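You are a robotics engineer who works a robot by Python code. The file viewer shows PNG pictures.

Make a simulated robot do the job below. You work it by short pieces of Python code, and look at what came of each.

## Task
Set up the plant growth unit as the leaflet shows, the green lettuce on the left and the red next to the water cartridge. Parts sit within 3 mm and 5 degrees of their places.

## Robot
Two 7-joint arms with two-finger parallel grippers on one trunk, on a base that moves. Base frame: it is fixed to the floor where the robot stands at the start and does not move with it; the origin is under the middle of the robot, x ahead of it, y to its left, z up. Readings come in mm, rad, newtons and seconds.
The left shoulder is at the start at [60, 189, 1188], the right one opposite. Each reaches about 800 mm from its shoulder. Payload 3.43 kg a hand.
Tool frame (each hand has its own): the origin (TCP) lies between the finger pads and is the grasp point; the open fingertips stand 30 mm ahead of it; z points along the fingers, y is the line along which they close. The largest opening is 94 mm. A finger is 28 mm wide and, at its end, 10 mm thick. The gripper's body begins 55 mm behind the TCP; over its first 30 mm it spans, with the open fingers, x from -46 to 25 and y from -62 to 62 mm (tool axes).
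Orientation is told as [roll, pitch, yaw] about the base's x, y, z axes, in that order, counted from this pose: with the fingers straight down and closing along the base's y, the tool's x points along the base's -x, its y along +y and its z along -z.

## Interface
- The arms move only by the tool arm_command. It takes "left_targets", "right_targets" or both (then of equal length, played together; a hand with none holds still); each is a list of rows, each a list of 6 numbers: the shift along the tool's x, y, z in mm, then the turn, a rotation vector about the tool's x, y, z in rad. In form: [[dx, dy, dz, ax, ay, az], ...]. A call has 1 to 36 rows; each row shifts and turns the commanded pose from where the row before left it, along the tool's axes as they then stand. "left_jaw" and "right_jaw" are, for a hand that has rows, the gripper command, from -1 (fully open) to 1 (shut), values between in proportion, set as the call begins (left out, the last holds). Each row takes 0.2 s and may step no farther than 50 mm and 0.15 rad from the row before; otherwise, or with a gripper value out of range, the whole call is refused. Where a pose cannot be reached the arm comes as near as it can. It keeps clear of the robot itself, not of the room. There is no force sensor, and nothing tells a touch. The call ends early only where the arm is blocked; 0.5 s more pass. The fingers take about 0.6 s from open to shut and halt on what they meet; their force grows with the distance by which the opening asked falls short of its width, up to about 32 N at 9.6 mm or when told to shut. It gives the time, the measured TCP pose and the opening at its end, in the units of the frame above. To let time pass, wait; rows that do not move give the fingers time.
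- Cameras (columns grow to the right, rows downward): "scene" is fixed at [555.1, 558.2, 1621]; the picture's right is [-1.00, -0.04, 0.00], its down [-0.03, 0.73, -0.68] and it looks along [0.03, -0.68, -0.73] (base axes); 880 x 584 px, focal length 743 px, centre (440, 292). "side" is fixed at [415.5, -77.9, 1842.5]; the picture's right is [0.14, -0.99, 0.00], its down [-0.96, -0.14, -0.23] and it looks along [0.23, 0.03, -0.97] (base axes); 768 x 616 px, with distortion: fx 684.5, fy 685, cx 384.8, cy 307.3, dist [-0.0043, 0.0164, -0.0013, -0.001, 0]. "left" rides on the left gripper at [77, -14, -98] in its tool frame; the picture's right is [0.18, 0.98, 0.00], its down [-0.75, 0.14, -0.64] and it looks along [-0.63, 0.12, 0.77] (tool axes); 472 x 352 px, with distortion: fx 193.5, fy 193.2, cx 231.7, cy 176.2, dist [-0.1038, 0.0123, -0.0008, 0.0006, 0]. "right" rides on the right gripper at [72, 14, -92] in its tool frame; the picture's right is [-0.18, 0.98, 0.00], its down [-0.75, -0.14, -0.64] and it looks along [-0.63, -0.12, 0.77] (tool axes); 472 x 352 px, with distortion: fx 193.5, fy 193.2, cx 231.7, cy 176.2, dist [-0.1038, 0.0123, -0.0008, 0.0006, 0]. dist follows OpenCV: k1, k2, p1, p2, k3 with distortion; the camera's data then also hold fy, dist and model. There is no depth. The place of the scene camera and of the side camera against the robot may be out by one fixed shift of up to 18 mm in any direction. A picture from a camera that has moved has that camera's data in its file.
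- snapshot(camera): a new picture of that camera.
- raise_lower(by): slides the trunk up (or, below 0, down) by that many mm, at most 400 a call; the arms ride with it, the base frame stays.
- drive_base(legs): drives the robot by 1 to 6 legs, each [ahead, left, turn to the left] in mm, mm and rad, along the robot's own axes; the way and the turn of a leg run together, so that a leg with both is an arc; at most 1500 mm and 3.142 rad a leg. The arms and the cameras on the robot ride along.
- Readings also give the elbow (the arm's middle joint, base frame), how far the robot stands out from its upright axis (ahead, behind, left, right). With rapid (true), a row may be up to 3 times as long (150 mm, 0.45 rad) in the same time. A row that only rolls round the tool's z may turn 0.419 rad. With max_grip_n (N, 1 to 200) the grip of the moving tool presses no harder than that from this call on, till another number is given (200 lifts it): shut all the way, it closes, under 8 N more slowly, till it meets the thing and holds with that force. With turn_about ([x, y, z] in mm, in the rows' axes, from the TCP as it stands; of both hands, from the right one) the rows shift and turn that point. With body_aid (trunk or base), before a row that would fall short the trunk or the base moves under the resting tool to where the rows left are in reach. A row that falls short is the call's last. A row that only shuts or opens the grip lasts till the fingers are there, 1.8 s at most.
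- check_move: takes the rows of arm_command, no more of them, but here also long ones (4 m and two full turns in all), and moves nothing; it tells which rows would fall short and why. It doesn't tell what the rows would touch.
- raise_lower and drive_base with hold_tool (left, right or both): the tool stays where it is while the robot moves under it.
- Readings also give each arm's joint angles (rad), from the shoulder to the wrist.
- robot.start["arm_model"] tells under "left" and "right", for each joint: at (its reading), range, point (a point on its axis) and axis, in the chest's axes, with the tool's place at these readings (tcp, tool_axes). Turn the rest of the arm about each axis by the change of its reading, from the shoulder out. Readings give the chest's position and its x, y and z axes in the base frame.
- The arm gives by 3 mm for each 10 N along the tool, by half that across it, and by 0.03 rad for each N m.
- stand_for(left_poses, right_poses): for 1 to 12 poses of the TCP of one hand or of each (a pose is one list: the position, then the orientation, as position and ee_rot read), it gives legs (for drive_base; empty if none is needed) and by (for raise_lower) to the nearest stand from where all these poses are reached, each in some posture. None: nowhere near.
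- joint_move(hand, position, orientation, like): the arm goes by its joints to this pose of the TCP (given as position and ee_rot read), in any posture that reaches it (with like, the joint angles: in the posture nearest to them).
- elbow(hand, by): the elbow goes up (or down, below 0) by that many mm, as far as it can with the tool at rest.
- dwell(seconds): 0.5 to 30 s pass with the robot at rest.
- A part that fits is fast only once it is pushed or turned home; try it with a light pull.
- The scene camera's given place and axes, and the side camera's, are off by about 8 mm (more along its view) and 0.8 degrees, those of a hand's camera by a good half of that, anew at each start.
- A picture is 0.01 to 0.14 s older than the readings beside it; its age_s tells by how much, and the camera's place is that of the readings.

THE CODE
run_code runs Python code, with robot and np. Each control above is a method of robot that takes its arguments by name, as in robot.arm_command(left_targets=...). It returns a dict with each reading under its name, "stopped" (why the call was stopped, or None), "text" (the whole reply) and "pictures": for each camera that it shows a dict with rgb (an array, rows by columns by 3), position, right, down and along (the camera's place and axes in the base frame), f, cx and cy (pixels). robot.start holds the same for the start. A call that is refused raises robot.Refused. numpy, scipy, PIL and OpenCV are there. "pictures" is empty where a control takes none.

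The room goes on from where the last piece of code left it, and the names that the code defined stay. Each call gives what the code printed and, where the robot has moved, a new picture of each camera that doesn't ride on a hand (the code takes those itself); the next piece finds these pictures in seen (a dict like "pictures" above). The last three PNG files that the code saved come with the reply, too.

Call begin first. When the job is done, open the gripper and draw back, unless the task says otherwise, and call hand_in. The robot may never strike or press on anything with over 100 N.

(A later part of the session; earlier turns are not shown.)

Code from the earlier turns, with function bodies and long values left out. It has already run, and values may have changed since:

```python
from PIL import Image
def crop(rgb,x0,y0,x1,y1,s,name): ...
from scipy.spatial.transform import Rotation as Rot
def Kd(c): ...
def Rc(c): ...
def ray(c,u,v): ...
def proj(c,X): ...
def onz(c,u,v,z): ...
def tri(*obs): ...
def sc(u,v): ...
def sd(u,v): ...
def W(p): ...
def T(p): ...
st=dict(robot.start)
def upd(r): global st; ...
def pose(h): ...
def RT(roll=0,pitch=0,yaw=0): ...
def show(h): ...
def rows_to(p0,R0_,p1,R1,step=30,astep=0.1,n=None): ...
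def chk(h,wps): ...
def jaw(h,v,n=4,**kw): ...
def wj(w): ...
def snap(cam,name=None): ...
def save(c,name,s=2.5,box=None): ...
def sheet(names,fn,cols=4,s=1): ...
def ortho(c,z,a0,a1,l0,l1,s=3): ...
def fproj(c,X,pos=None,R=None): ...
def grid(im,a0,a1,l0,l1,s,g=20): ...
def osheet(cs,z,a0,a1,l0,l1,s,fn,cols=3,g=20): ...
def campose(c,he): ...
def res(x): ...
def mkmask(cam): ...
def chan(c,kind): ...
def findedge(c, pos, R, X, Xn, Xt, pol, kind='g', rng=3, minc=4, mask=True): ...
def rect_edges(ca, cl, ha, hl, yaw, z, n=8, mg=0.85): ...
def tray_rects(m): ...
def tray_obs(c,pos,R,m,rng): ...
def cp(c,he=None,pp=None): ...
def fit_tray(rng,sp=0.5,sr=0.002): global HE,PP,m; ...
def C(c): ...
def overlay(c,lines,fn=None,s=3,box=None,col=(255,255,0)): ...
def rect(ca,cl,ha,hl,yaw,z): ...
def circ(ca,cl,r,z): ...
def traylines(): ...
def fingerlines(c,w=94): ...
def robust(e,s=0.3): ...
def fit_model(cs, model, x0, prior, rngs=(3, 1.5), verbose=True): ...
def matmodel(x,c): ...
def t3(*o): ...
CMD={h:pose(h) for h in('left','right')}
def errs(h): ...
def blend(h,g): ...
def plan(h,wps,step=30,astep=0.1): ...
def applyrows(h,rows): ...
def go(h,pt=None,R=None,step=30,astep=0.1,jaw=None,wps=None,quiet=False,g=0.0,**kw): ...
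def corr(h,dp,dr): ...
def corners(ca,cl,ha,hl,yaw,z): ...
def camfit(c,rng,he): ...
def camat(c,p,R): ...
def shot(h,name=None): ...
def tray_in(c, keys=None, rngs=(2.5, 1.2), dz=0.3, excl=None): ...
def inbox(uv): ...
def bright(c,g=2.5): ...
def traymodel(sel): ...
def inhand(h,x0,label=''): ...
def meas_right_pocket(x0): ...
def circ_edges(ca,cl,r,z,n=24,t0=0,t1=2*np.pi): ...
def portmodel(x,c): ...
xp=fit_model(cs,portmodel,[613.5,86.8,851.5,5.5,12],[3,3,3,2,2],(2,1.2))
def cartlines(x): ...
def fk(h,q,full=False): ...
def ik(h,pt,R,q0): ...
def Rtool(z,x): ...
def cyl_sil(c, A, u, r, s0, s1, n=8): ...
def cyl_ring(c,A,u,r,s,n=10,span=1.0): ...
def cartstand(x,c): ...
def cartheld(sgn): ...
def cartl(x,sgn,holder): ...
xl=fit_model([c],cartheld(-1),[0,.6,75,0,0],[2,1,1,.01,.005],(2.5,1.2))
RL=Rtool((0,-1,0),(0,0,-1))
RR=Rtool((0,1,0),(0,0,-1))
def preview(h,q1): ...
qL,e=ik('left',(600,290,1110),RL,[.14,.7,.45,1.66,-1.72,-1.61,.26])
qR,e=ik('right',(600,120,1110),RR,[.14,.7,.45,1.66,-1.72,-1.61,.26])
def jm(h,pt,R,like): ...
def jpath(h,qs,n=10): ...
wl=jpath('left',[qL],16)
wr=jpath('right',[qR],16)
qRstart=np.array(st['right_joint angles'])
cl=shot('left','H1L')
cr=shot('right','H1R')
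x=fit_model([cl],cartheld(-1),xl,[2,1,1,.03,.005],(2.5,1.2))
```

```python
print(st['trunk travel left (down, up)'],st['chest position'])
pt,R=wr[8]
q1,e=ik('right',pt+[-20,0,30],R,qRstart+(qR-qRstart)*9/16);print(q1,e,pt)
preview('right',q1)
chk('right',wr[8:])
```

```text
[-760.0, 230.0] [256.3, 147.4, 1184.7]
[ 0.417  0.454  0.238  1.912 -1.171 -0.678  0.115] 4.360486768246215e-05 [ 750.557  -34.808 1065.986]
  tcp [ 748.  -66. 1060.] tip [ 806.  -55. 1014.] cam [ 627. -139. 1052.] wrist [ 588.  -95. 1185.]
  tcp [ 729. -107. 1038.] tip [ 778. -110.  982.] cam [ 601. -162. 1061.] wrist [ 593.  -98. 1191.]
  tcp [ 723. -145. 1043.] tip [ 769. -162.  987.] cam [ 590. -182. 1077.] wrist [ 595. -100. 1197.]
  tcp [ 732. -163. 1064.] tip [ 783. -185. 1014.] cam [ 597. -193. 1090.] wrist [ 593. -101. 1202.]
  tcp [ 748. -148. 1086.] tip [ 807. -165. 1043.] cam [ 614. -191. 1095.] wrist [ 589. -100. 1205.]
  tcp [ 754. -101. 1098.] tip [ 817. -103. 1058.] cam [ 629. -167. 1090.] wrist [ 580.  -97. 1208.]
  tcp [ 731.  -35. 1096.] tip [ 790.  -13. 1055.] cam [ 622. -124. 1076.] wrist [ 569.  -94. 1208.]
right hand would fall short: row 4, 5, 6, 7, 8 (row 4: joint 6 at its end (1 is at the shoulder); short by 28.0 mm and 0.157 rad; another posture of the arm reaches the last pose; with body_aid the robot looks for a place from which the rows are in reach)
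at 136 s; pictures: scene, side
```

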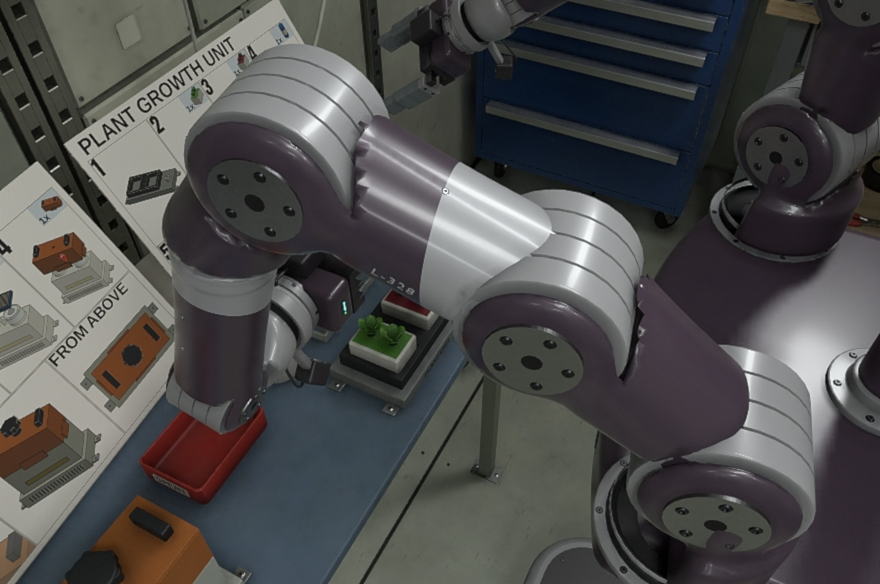

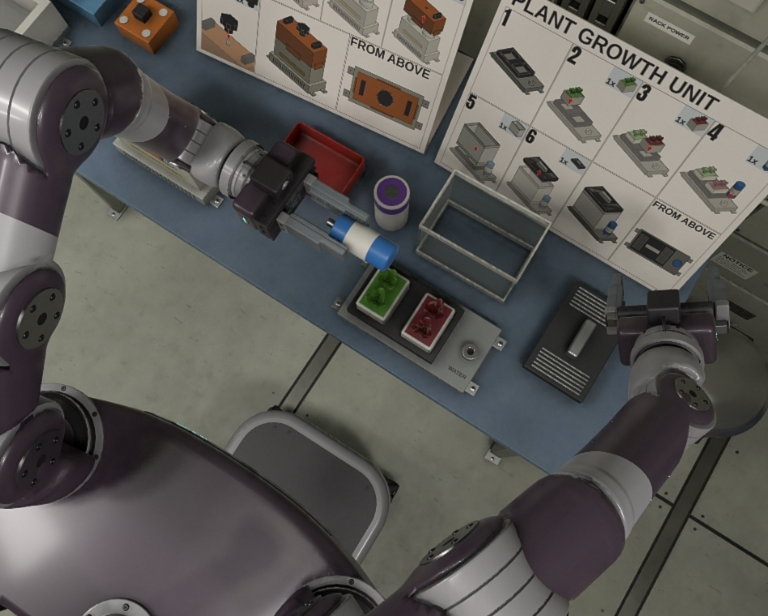

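```python
jm('right',pt+[-20,0,30],R,q1)
if st['right_joint angles'][5]<-.3:
    wr2=jpath('right',[qR],8)+[((600,120,1110),RR)]
    chk('right',wr2)
    go('right',wps=wr2,astep=.12,g=.7)
show('left')
```

```text
right T [ 730.4  -35.9 1096.3] rpy [-35.24 -47.78  63.42] w 94.1 q [ 0.41  0.32  0.61  1.68 -1.15 -0.68  0.1 ] t 139.3
    err [-0.2 -1.1  0.3] [-0.17  0.16 -0.23]
every row is in reach
right T [ 598.7  119.4 1111.5] rpy [ 40.97 -89.78  49.21] w 94.1 q [ 0.36  0.66  0.56  1.54 -1.91 -1.7   0.36] t 143.1
    err [-1.3 -0.6  1.5] [-0.16  0.14  0.18]
left T [ 599.8  290.6 1110.6] rpy [-167.99  -89.84   78.32] w 33.8 q [ 0.18  0.76  0.33  1.77 -1.74 -1.62  0.28] t 143.1
at 143 s; pictures: scene, side
```

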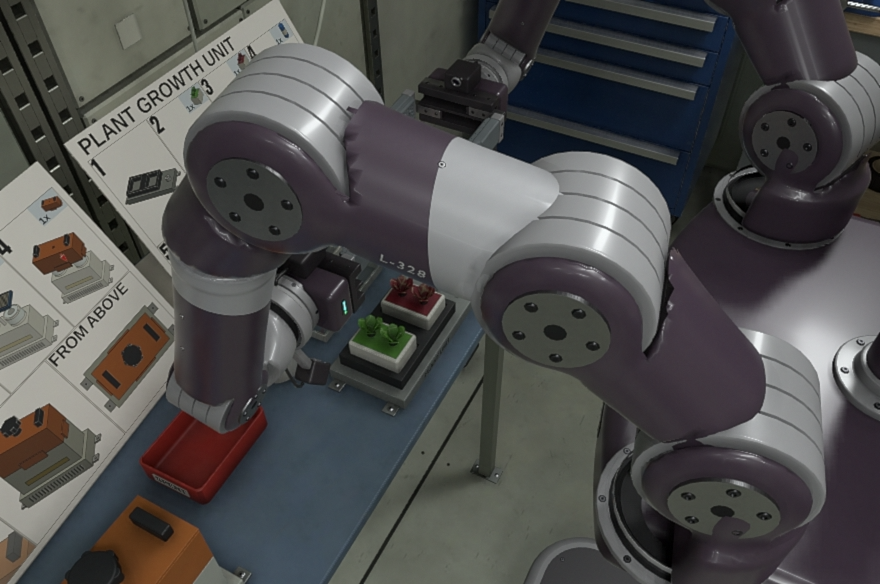

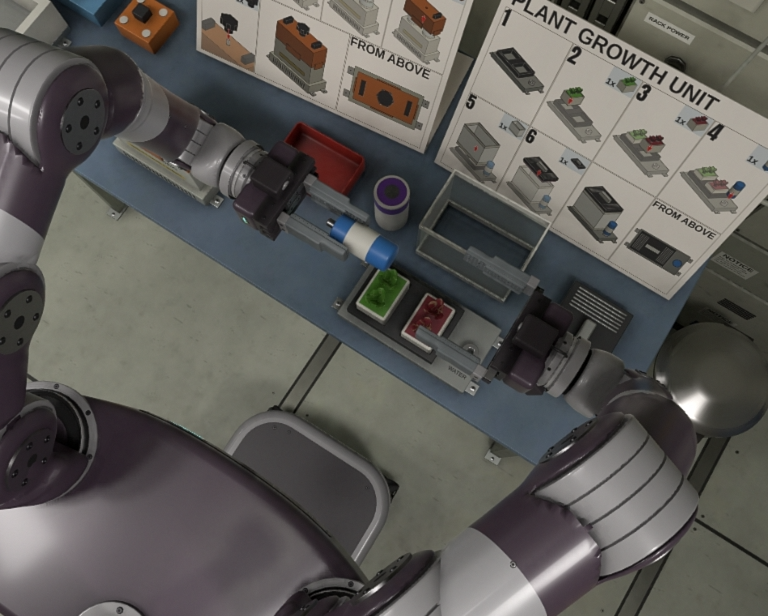

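```python
go('right',(600,185,1110),RR,jaw=wj(60),step=15)
cr=shot('right','H2R');cr['mask']=False
p,R=CMD['right'];pl,Rl=pose('left');A=pl+Rl@[.5,.6,75];x0=np.r_[R.T@(A-p),0,0];print(x0)
xr_=fit_model([cr],cartheld(1),x0,[3,3,1,.01,.01],(3,2,1.2))
overlay(cr,cartl(xr_,1,cr['tool'])+fingerlines(cr,60),'a.png',5,(130,20,360,230))
```

```text
right T [ 601.5  185.9 1110.1] rpy [ 65.09 -89.84  24.97] w 60.0 q [ 0.2   0.6   0.58  1.61 -1.75 -1.63  0.34] t 144.5
    err [1.5 0.9 0.1] [-0.07  0.15  0.06]
[-0.3   -0.606 30.647  0.     0.   ]
n 36 mad px 0.09 [-1.509  0.56  29.792 -0.001  0.   ]
at 144 s; pictures: scene, side, a.png
```

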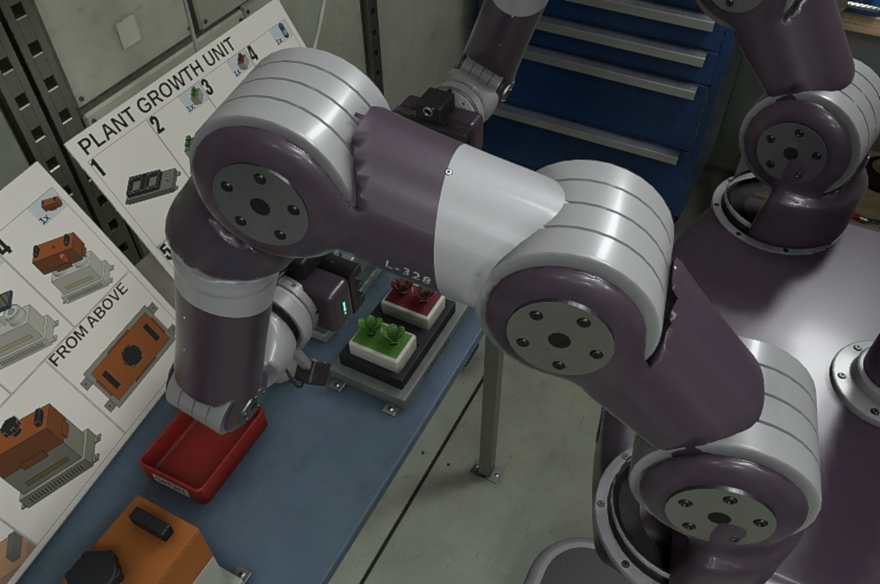

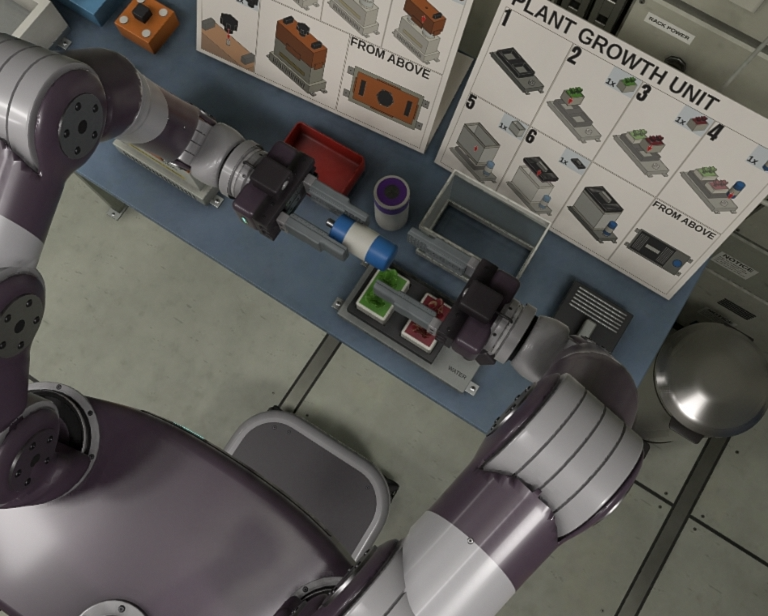

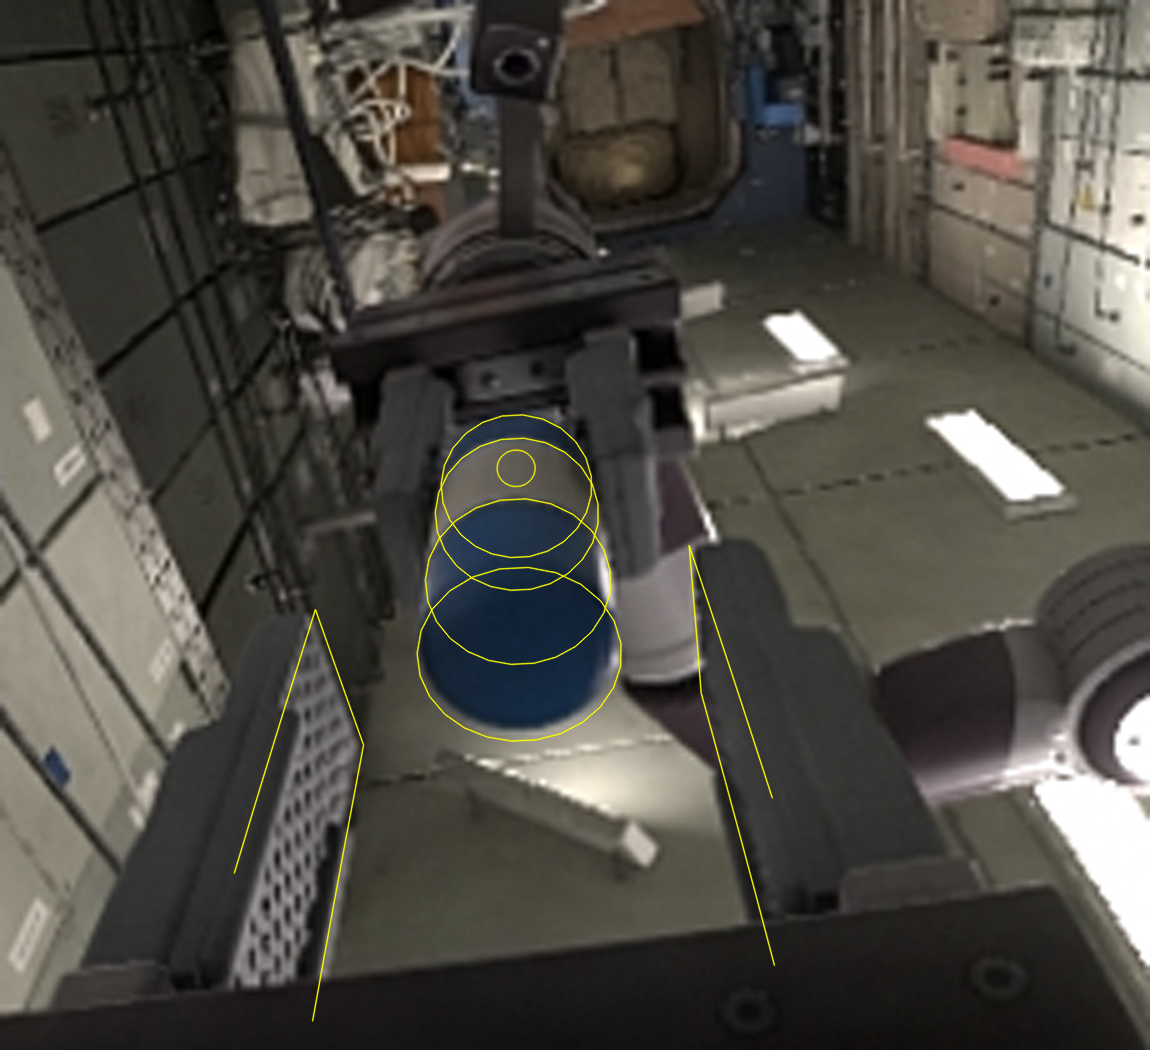

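```python
def rel(h,d,rv=(0,0,0),**kw):
    p,R=CMD[h];return go(h,T(p+R@np.array(d,float)),R@Rot.from_rotvec(rv).as_matrix(),**kw)
rel('right',(-1.2,.5,32),step=8)
cr=shot('right','H3R');cr['mask']=False
xr_=fit_model([cr],cartheld(1),[-.3,0,-2.2,0,0],[3,3,1,.01,.01],(3,2,1.2))
if abs(xr_[1])<1.5 and abs(xr_[0])<2 and abs(xr_[2]+2)<4:
    jaw('right',1,6,max_grip_n=28)
cr=shot('right','H4R');cr['mask']=False
overlay(cr,cartl(xr_,1,cr['tool']),'a.png',5,(130,20,360,230))
```

```text
right T [ 600.7  215.8 1111.5] rpy [ 63.31 -89.78  26.69] w 60.0 q [ 0.12  0.59  0.59  1.62 -1.68 -1.6   0.33] t 145.8
    err [ 1.2 -1.2  0.3] [-0.1   0.19  0.  ]
n 33 mad px 0.08 [ 0.346  0.167 -2.553 -0.005  0.002]
right T [ 601.   215.6 1111.5] rpy [161.17 -89.67 -70.94] w 33.8 q [ 0.12  0.59  0.59  1.62 -1.68 -1.61  0.33] t 148.4
at 148 s; pictures: scene, side, a.png
```

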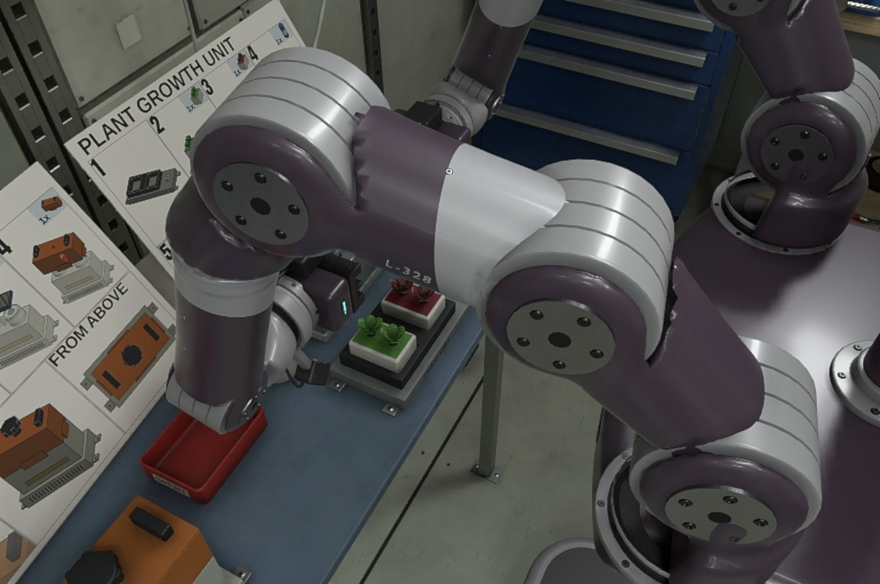

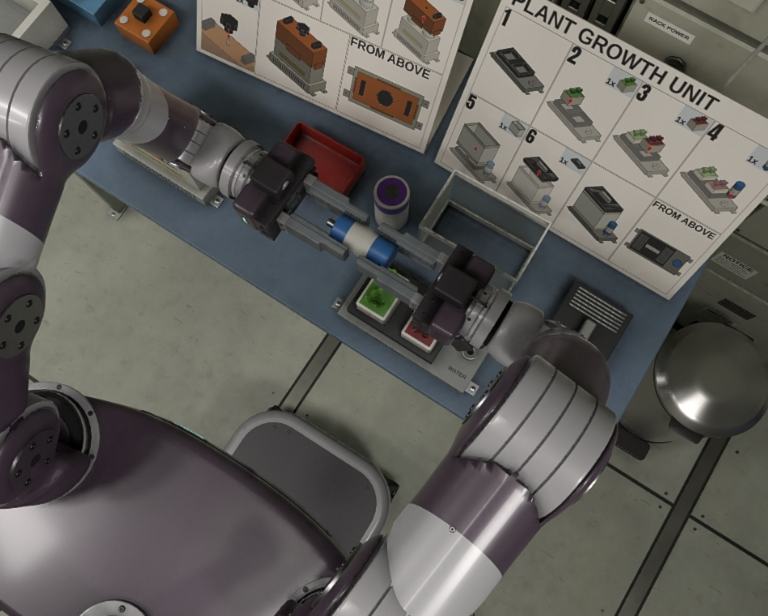

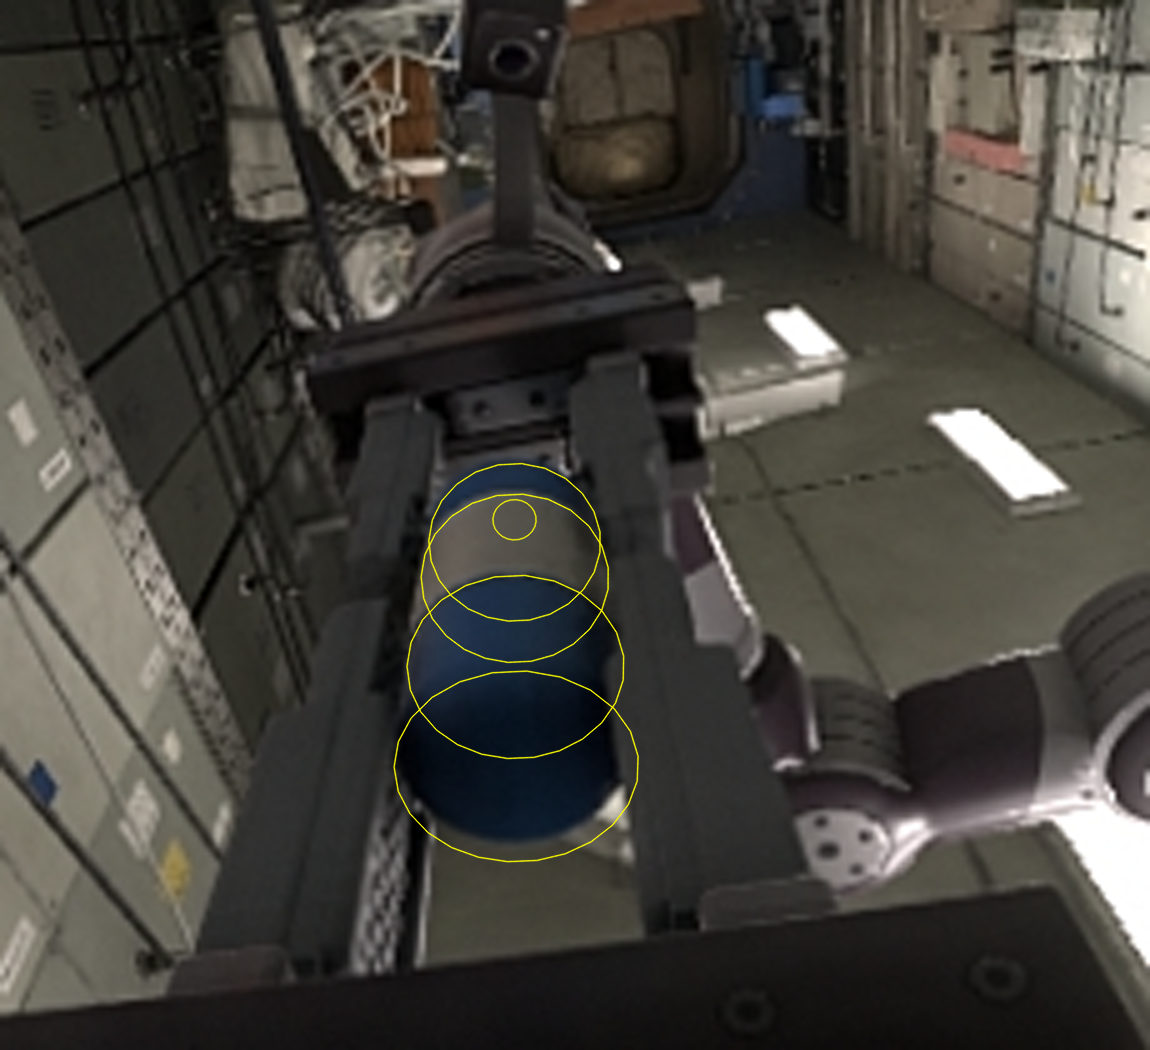

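```python
jaw('left',wj(70),4)
rel('left',(0,0,-55),step=12)
cl=shot('left','H5L');cr=shot('right','H5R');cr['mask']=False
xr_=fit_model([cr],cartheld(1),xr_,[3,3,1,.01,.01],(2,1.2))
overlay(cr,cartl(xr_,1,cr['tool']),'a.png',5,(130,20,360,230))
overlay(cl,cartl(xr_,1,cr['tool']),'b.png',6,(150,50,330,190))
sdn=C(snap('side'));overlay(sdn,cartl(xr_,1,cr['tool']),'c.png',8,(300,190,440,310))
```

```text
left T [ 600.2  290.8 1110.6] rpy [-125.13  -89.84   35.29] w 69.6 q [ 0.17  0.73  0.34  1.78 -1.74 -1.62  0.29] t 149.6
left T [ 598.7  346.8 1110.1] rpy [-123.13  -89.73   33.51] w 69.6 q [ 0.32  0.76  0.33  1.73 -1.87 -1.67  0.31] t 151.0
    err [-1.3  1.8  0.1] [-0.15  0.23  0.38]
n 29 mad px 0.12 [ 0.878 -0.273 -2.819 -0.001  0.006]
at 151 s; pictures: scene, side, a.png, b.png, c.png
```

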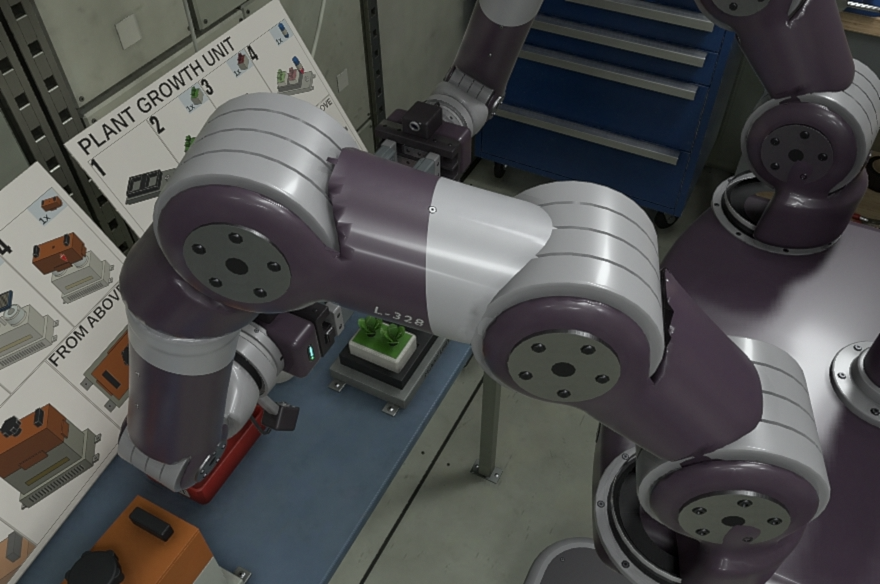

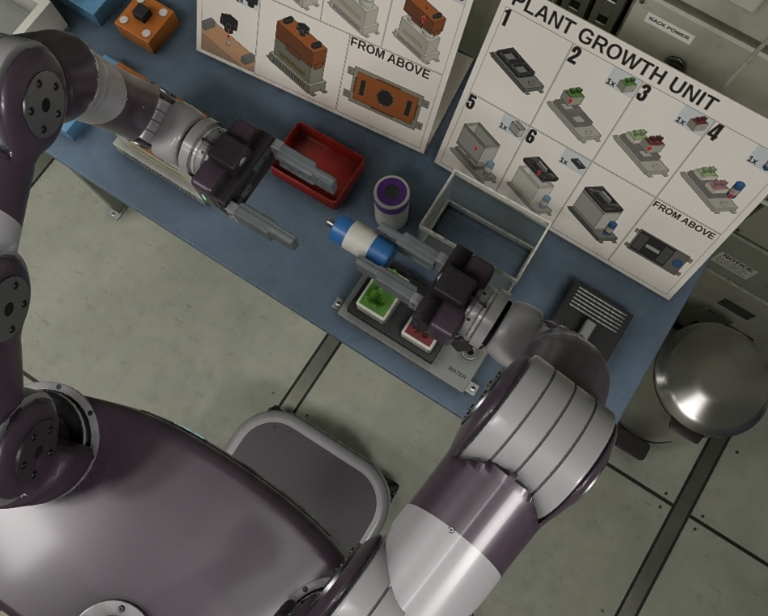

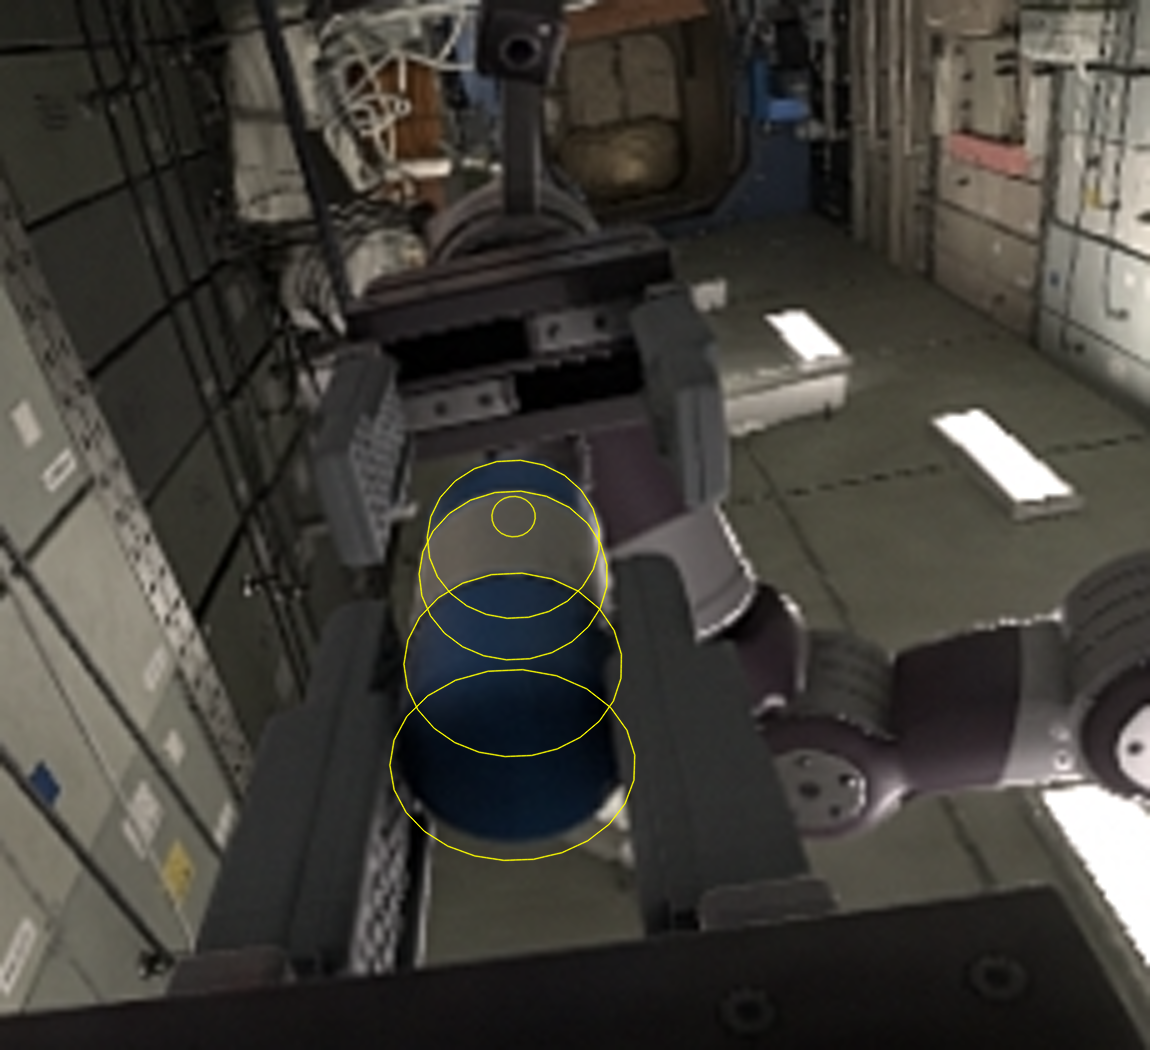

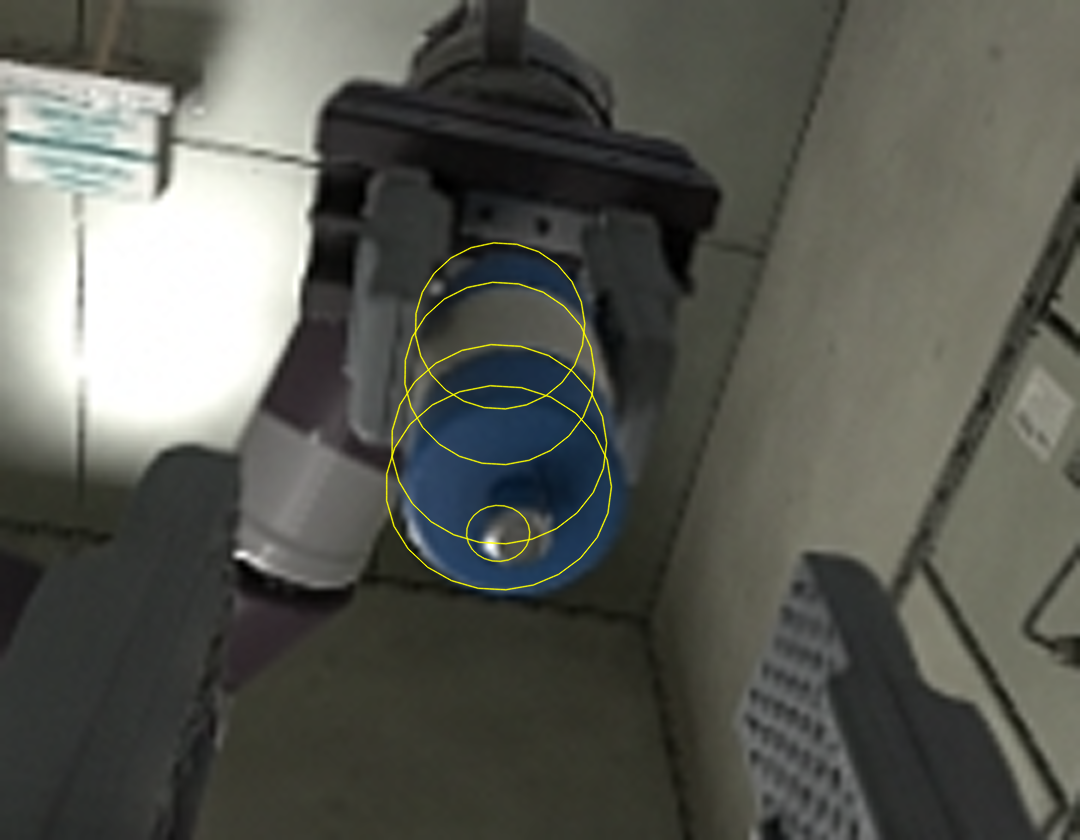

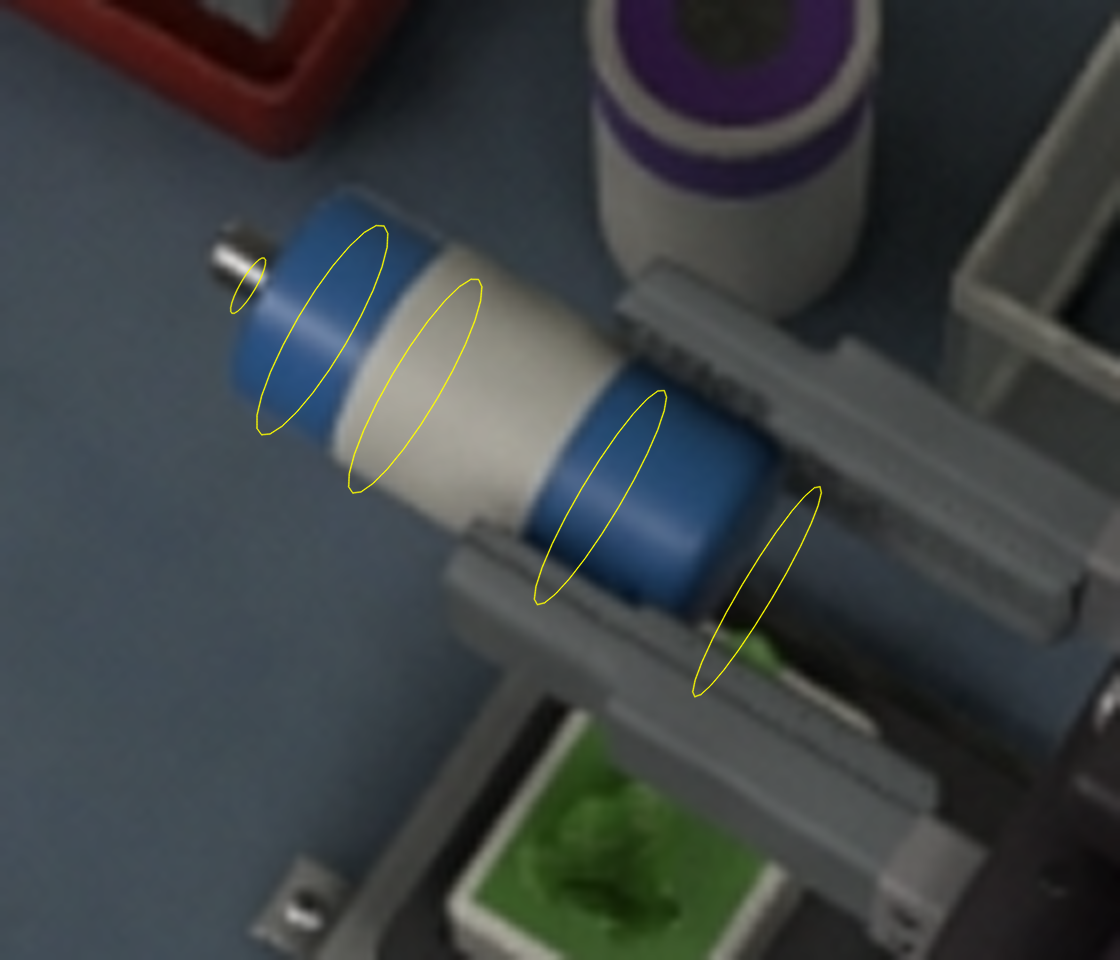

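```python
go('right',(600,110,1120),RR,step=25)
go('left',(580,330,1140),RL,step=25)
def preview2(h,wps,k=3):
    for pt,R in wps[k-1::k]:
        p=W(pt);print('  tcp',np.round(pt),'tip',T(p+85*R[:,2]).round(),'cam',T(p+R@[100,0,-100]).round())
ql=np.array(st['left_joint angles']);qr=np.array(st['right_joint angles'])
wl=jpath('left',[[.1,.35,.35,1.95,0,-.7,0],[.1,.3,.3,1.95,0,.59,0]],12);preview2('left',wl);chk('left',wl)
wr=jpath('right',[[.15,.35,.35,1.95,0,-.7,0],[.15,.3,.3,1.95,0,.59,0]],12);preview2('right',wr);chk('right',wr)
```

```text
right T [ 601.9  107.8 1118.2] rpy [155.39 -89.73 -65.5 ] w 33.8 q [ 0.39  0.64  0.54  1.54 -1.92 -1.73  0.39] t 152.6
    err [ 1.9 -2.2 -1.8] [ 0.25  0.11 -0.11]
left T [ 580.2  330.5 1138.2] rpy [-98.43 -89.95   8.93] w 69.6 q [ 0.29  0.63  0.34  1.85 -1.84 -1.66  0.31] t 153.5
    err [ 0.2  0.5 -1.8] [-0.01  0.05  0.5 ]
  tcp [ 673.  336. 1146.] tip [ 712.  260. 1140.] cam [ 635.  437. 1055.]
  tcp [ 742.  379. 1156.] tip [ 810.  329. 1145.] cam [ 662.  459. 1071.]
  tcp [ 771.  438. 1158.] tip [ 852.  420. 1139.] cam [ 657.  476. 1083.]
  tcp [ 760.  485. 1146.] tip [ 839.  494. 1114.] cam [ 631.  471. 1090.]
  tcp [ 731.  482. 1101.] tip [ 796.  489. 1048.] cam [ 591.  467. 1086.]
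  tcp [ 687.  477. 1068.] tip [734. 483. 998.] cam [ 549.  463. 1095.]
  tcp [ 633.  472. 1050.] tip [658. 474. 968.] cam [ 509.  458. 1116.]
  tcp [ 574.  465. 1049.] tip [574. 466. 964.] cam [ 475.  455. 1149.]
every row is in reach
  tcp [ 694.  112. 1140.] tip [ 733.  187. 1136.] cam [ 658.   13. 1044.]
  tcp [ 760.   73. 1158.] tip [ 829.  122. 1151.] cam [ 682.   -3. 1067.]
  tcp [ 782.   18. 1161.] tip [ 864.   34. 1146.] cam [ 669.  -16. 1082.]
  tcp [ 758.  -24. 1146.] tip [ 837.  -36. 1114.] cam [ 630.   -6. 1090.]
  tcp [ 729.  -20. 1101.] tip [ 795.  -29. 1048.] cam [ 590.    0. 1086.]
  tcp [ 686.  -14. 1068.] tip [733. -21. 998.] cam [ 548.    6. 1095.]
  tcp [ 632.   -6. 1050.] tip [657. -10. 969.] cam [ 509.   12. 1116.]
  tcp [ 573.    3. 1049.] tip [573.   3. 964.] cam [ 474.   17. 1149.]
every row is in reach
at 153 s; pictures: scene, side
```

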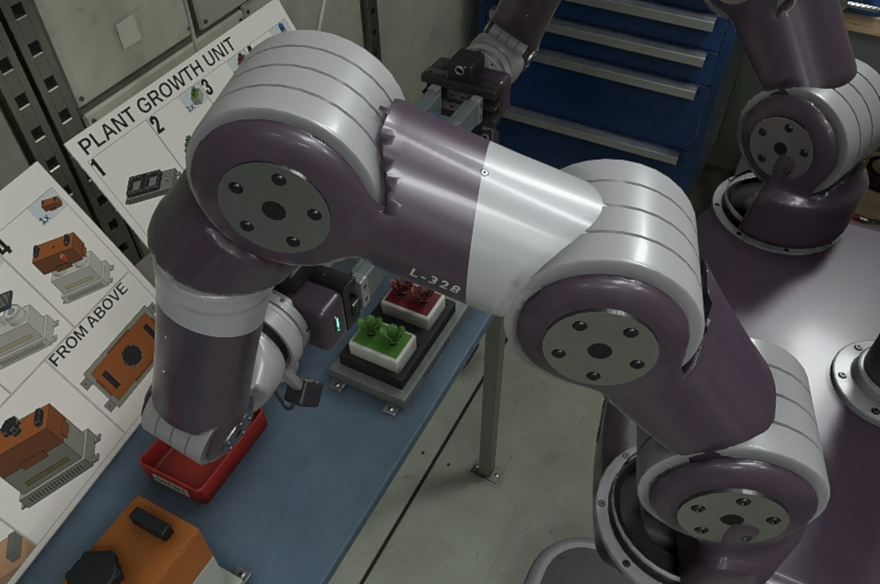

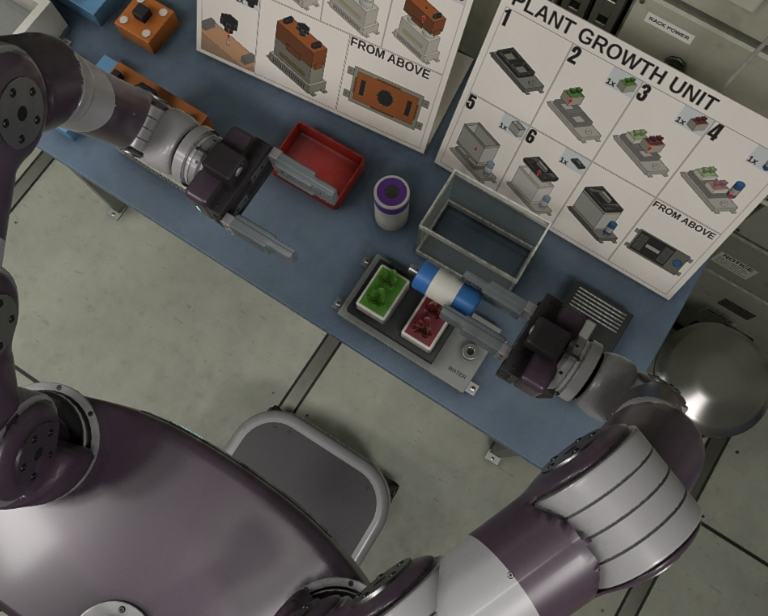

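```python
go('left',wps=wl[:12],astep=.12);go('left',wps=wl[12:],astep=.12)
if abs(st['left_joint angles'][4])<.6:
    go('right',wps=wr[:12],astep=.12);go('right',wps=wr[12:],astep=.12)
```

```text
left T [ 761.4  485.7 1145.2] rpy [ -0.23 -68.3    6.41] w 69.6 q [ 0.1   0.36  0.34  1.96  0.   -0.7   0.  ] t 158.7
    err [ 1.4  0.6 -0.5] [-0.14 -0.16  0.11]
left T [ 574.1  462.3 1050.1] rpy [0.06 0.17 6.29] w 69.6 q [0.1  0.35 0.2  2.01 0.   0.58 0.  ] t 161.6
    err [-0.  -3.1  1.3] [-0.02  0.14  0.21]
right T [ 758.9  -23.9 1145.1] rpy [  0.4  -68.3   -8.66] w 33.8 q [ 0.14  0.22  0.56  1.82  0.01 -0.66 -0.  ] t 167.6
    err [ 0.4  0.4 -0.7] [ 0.09 -0.17 -0.06]
right T [ 575.6    2.7 1049.1] rpy [-0.06  0.   -8.26] w 33.8 q [ 0.15  0.25  0.38  1.9  -0.    0.61  0.  ] t 170.6
    err [2.2 0.2 0.2] [-0.09 -0.02 -0.03]
at 171 s; pictures: scene, side
```

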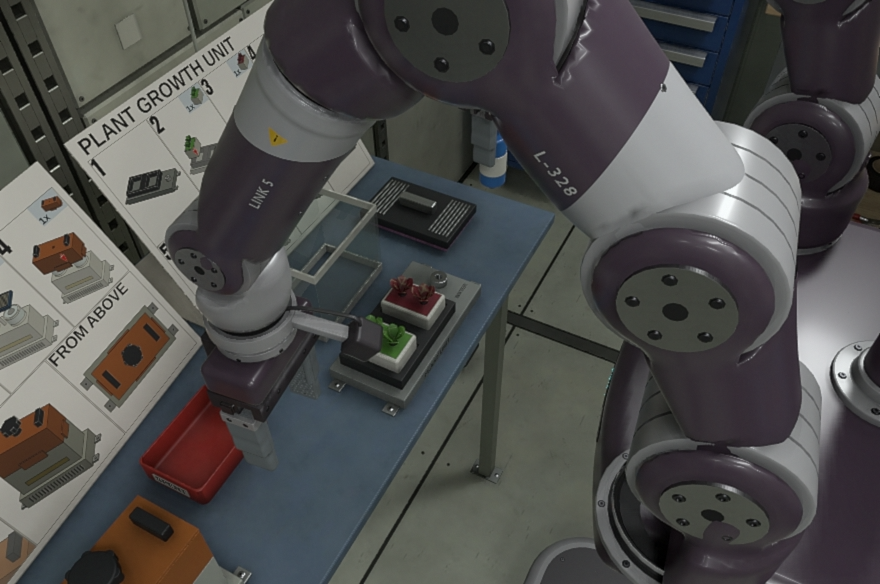

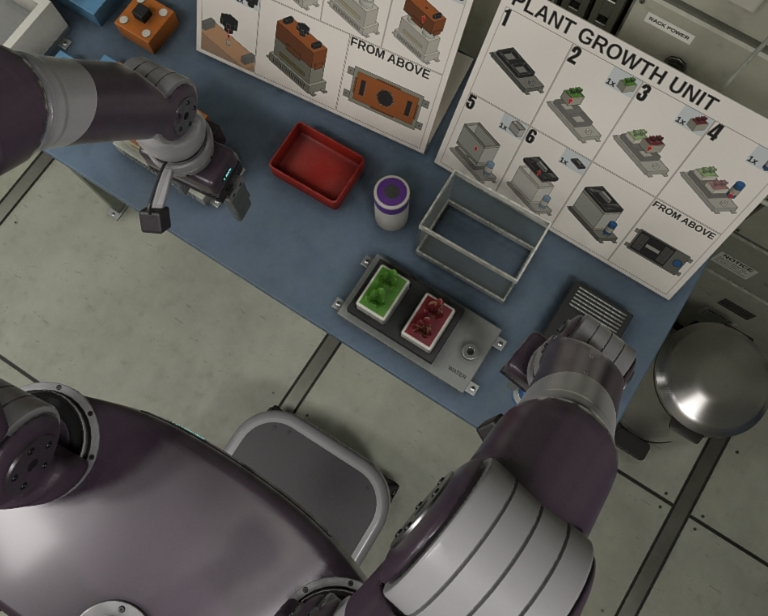

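```python
go('right',(613.2,86.4,1030),RT(0,0,0),g=.4)
go('right',(613.2,86.4,985),g=.3)
cr=shot('right','P1');cr['mask']=False
xr_=fit_model([cr],cartheld(1),xr_,[3,3,1,.01,.01],(2,1.2))
overlay(cr,cartl(xr_,1,cr['tool'])+traylines()+[circ(xp[0],xp[1],xp[3],xp[2]),circ(xp[0],xp[1],xp[4],xp[2])],'a.png',5,(130,20,400,230))
pL=(505,165,915);RLv=RT(0,-30,-36)
chk('left',[((520,300,1000),RT(0,-15,-20)),(pL,RLv)])
```

```text
right T [ 614.5   84.7 1030. ] rpy [ 0.   -0.06  0.11] w 33.8 q [-0.08  0.39  0.37  1.75 -0.    0.63  0.09] t 172.0
    err [ 1.3 -1.7 -0. ] [ 0.   -0.06  0.11]
right T [613.6  84.8 983.1] rpy [0.   0.06 0.11] w 33.8 q [-0.08  0.48  0.42  1.73 -0.    0.51  0.09] t 172.8
    err [ 0.4 -1.6 -1.9] [-0.    0.08  0.06]
n 27 mad px 0.13 [ 0.34   0.061 -3.189  0.007 -0.001]
every row is in reach
at 173 s; pictures: scene, side, a.png
```

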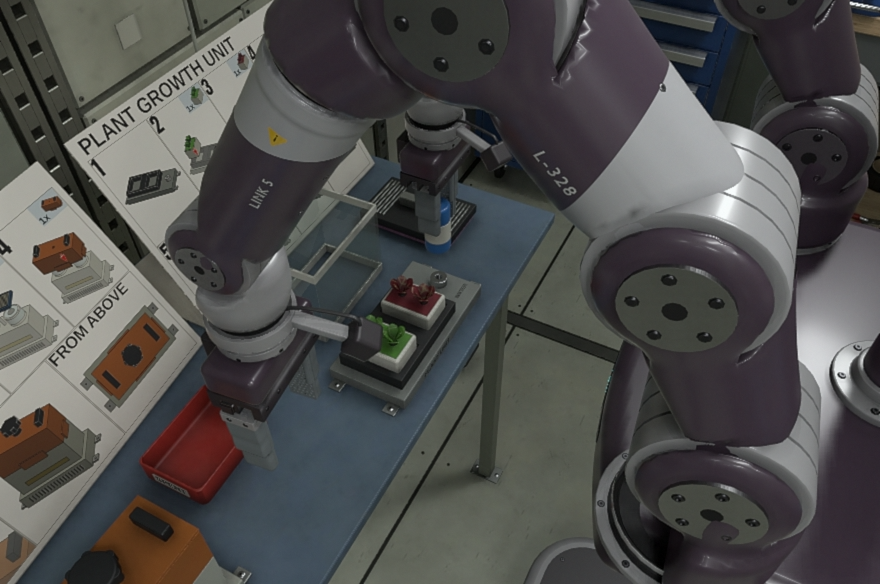

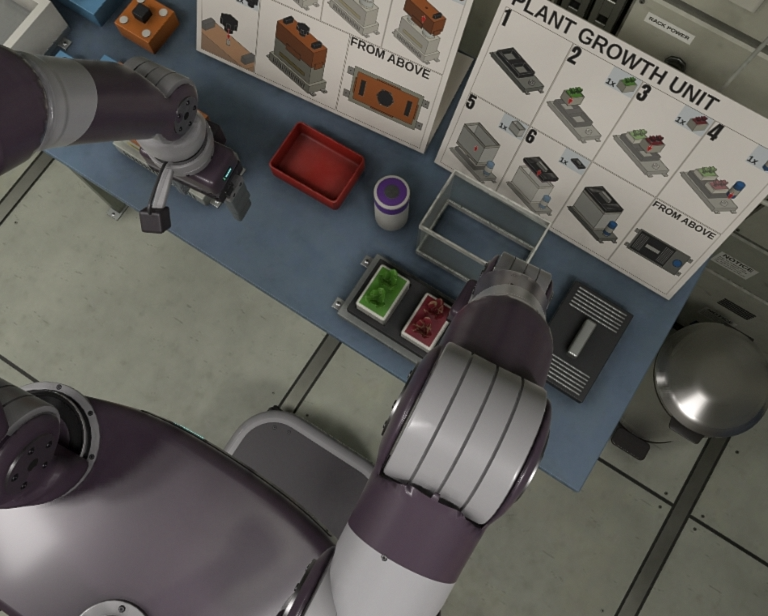

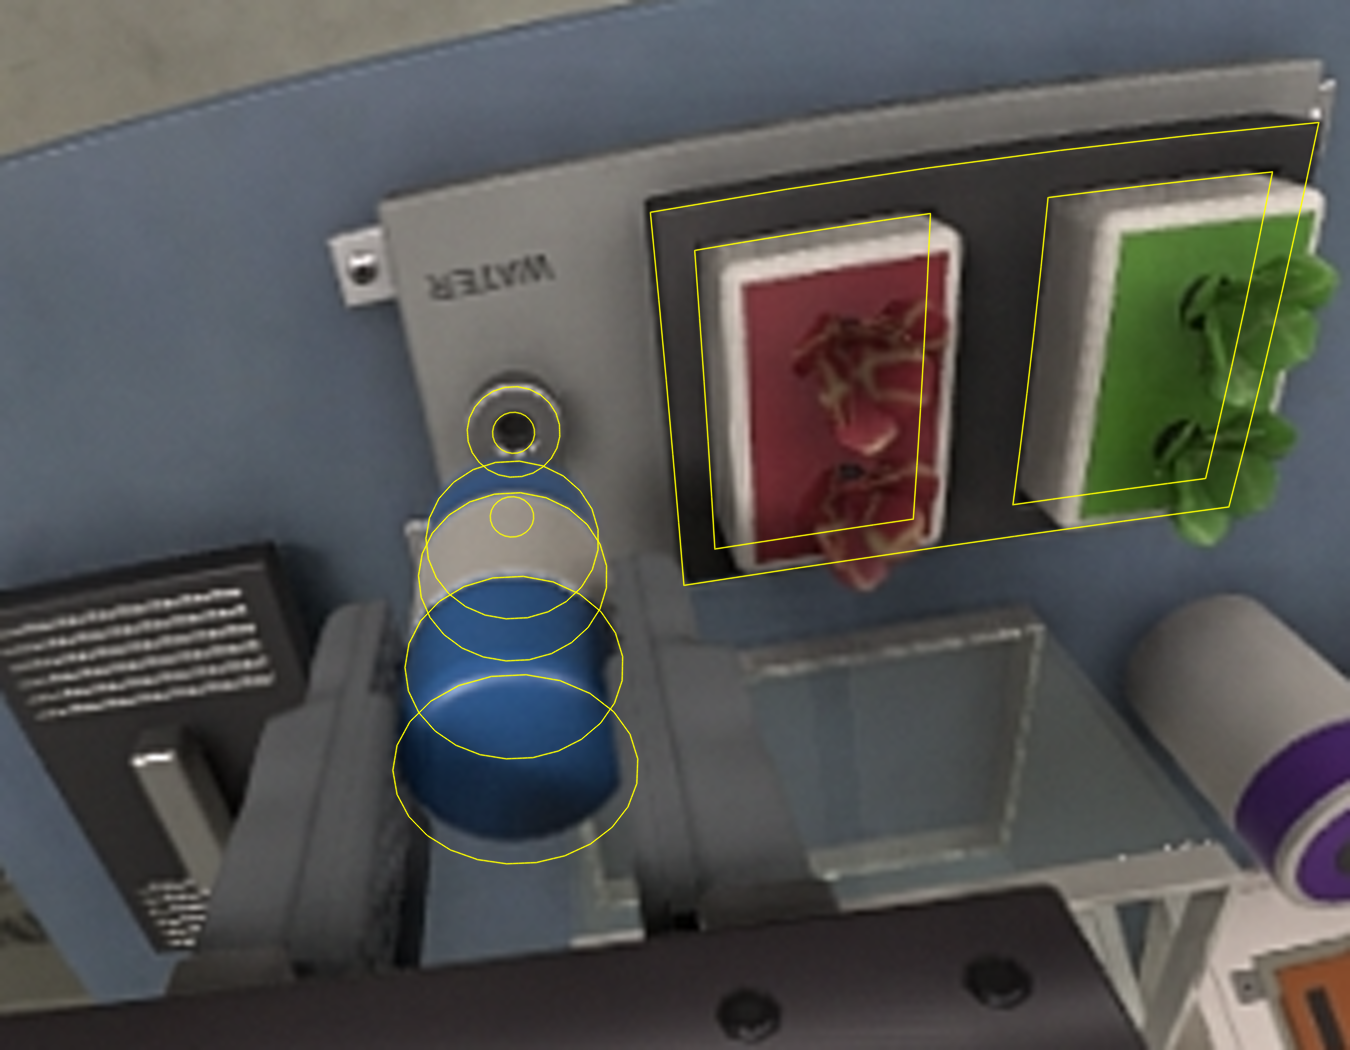

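```python
go('left',wps=[((520,300,1000),RT(0,-15,-20)),((495,180,920),RT(0,-30,-38))],g=.5)
go('right',(613.5,86.4,945),step=15)
cl=shot('left','P2L');cr=shot('right','P2R')
L=cartl(xr_,1,cr['tool'])+[circ(xp[0],xp[1],xp[3],xp[2]),circ(xp[0],xp[1],xp[4],xp[2])]
overlay(cl,traylines(),'a.png',3)
u,v=fproj(cl,W(xp[:3]))[0].round().astype(int)
Image.fromarray(np.hstack([overlay(cl,[],None,12,(u-30,v-25,u+30,v+55)),overlay(cl,L,None,12,(u-30,v-25,u+30,v+55))])).save('b.png')
```

```text
left T [492.9 178.8 922.2] rpy [  0.11 -29.97 -37.65] w 69.6 q [-0.8  -0.22  1.56  1.42 -2.69  0.16  2.82] t 176.1
    err [-2.1 -1.2  2.2] [ 0.1  -0.03  0.41]
right T [613.7  86.1 945.3] rpy [0.   0.06 0.11] w 33.8 q [-0.09  0.66  0.23  1.84 -0.    0.4   0.1 ] t 177.2
    err [ 0.2 -0.3  0.3] [-0.    0.06  0.04]
at 177 s; pictures: scene, side, a.png, b.png
```

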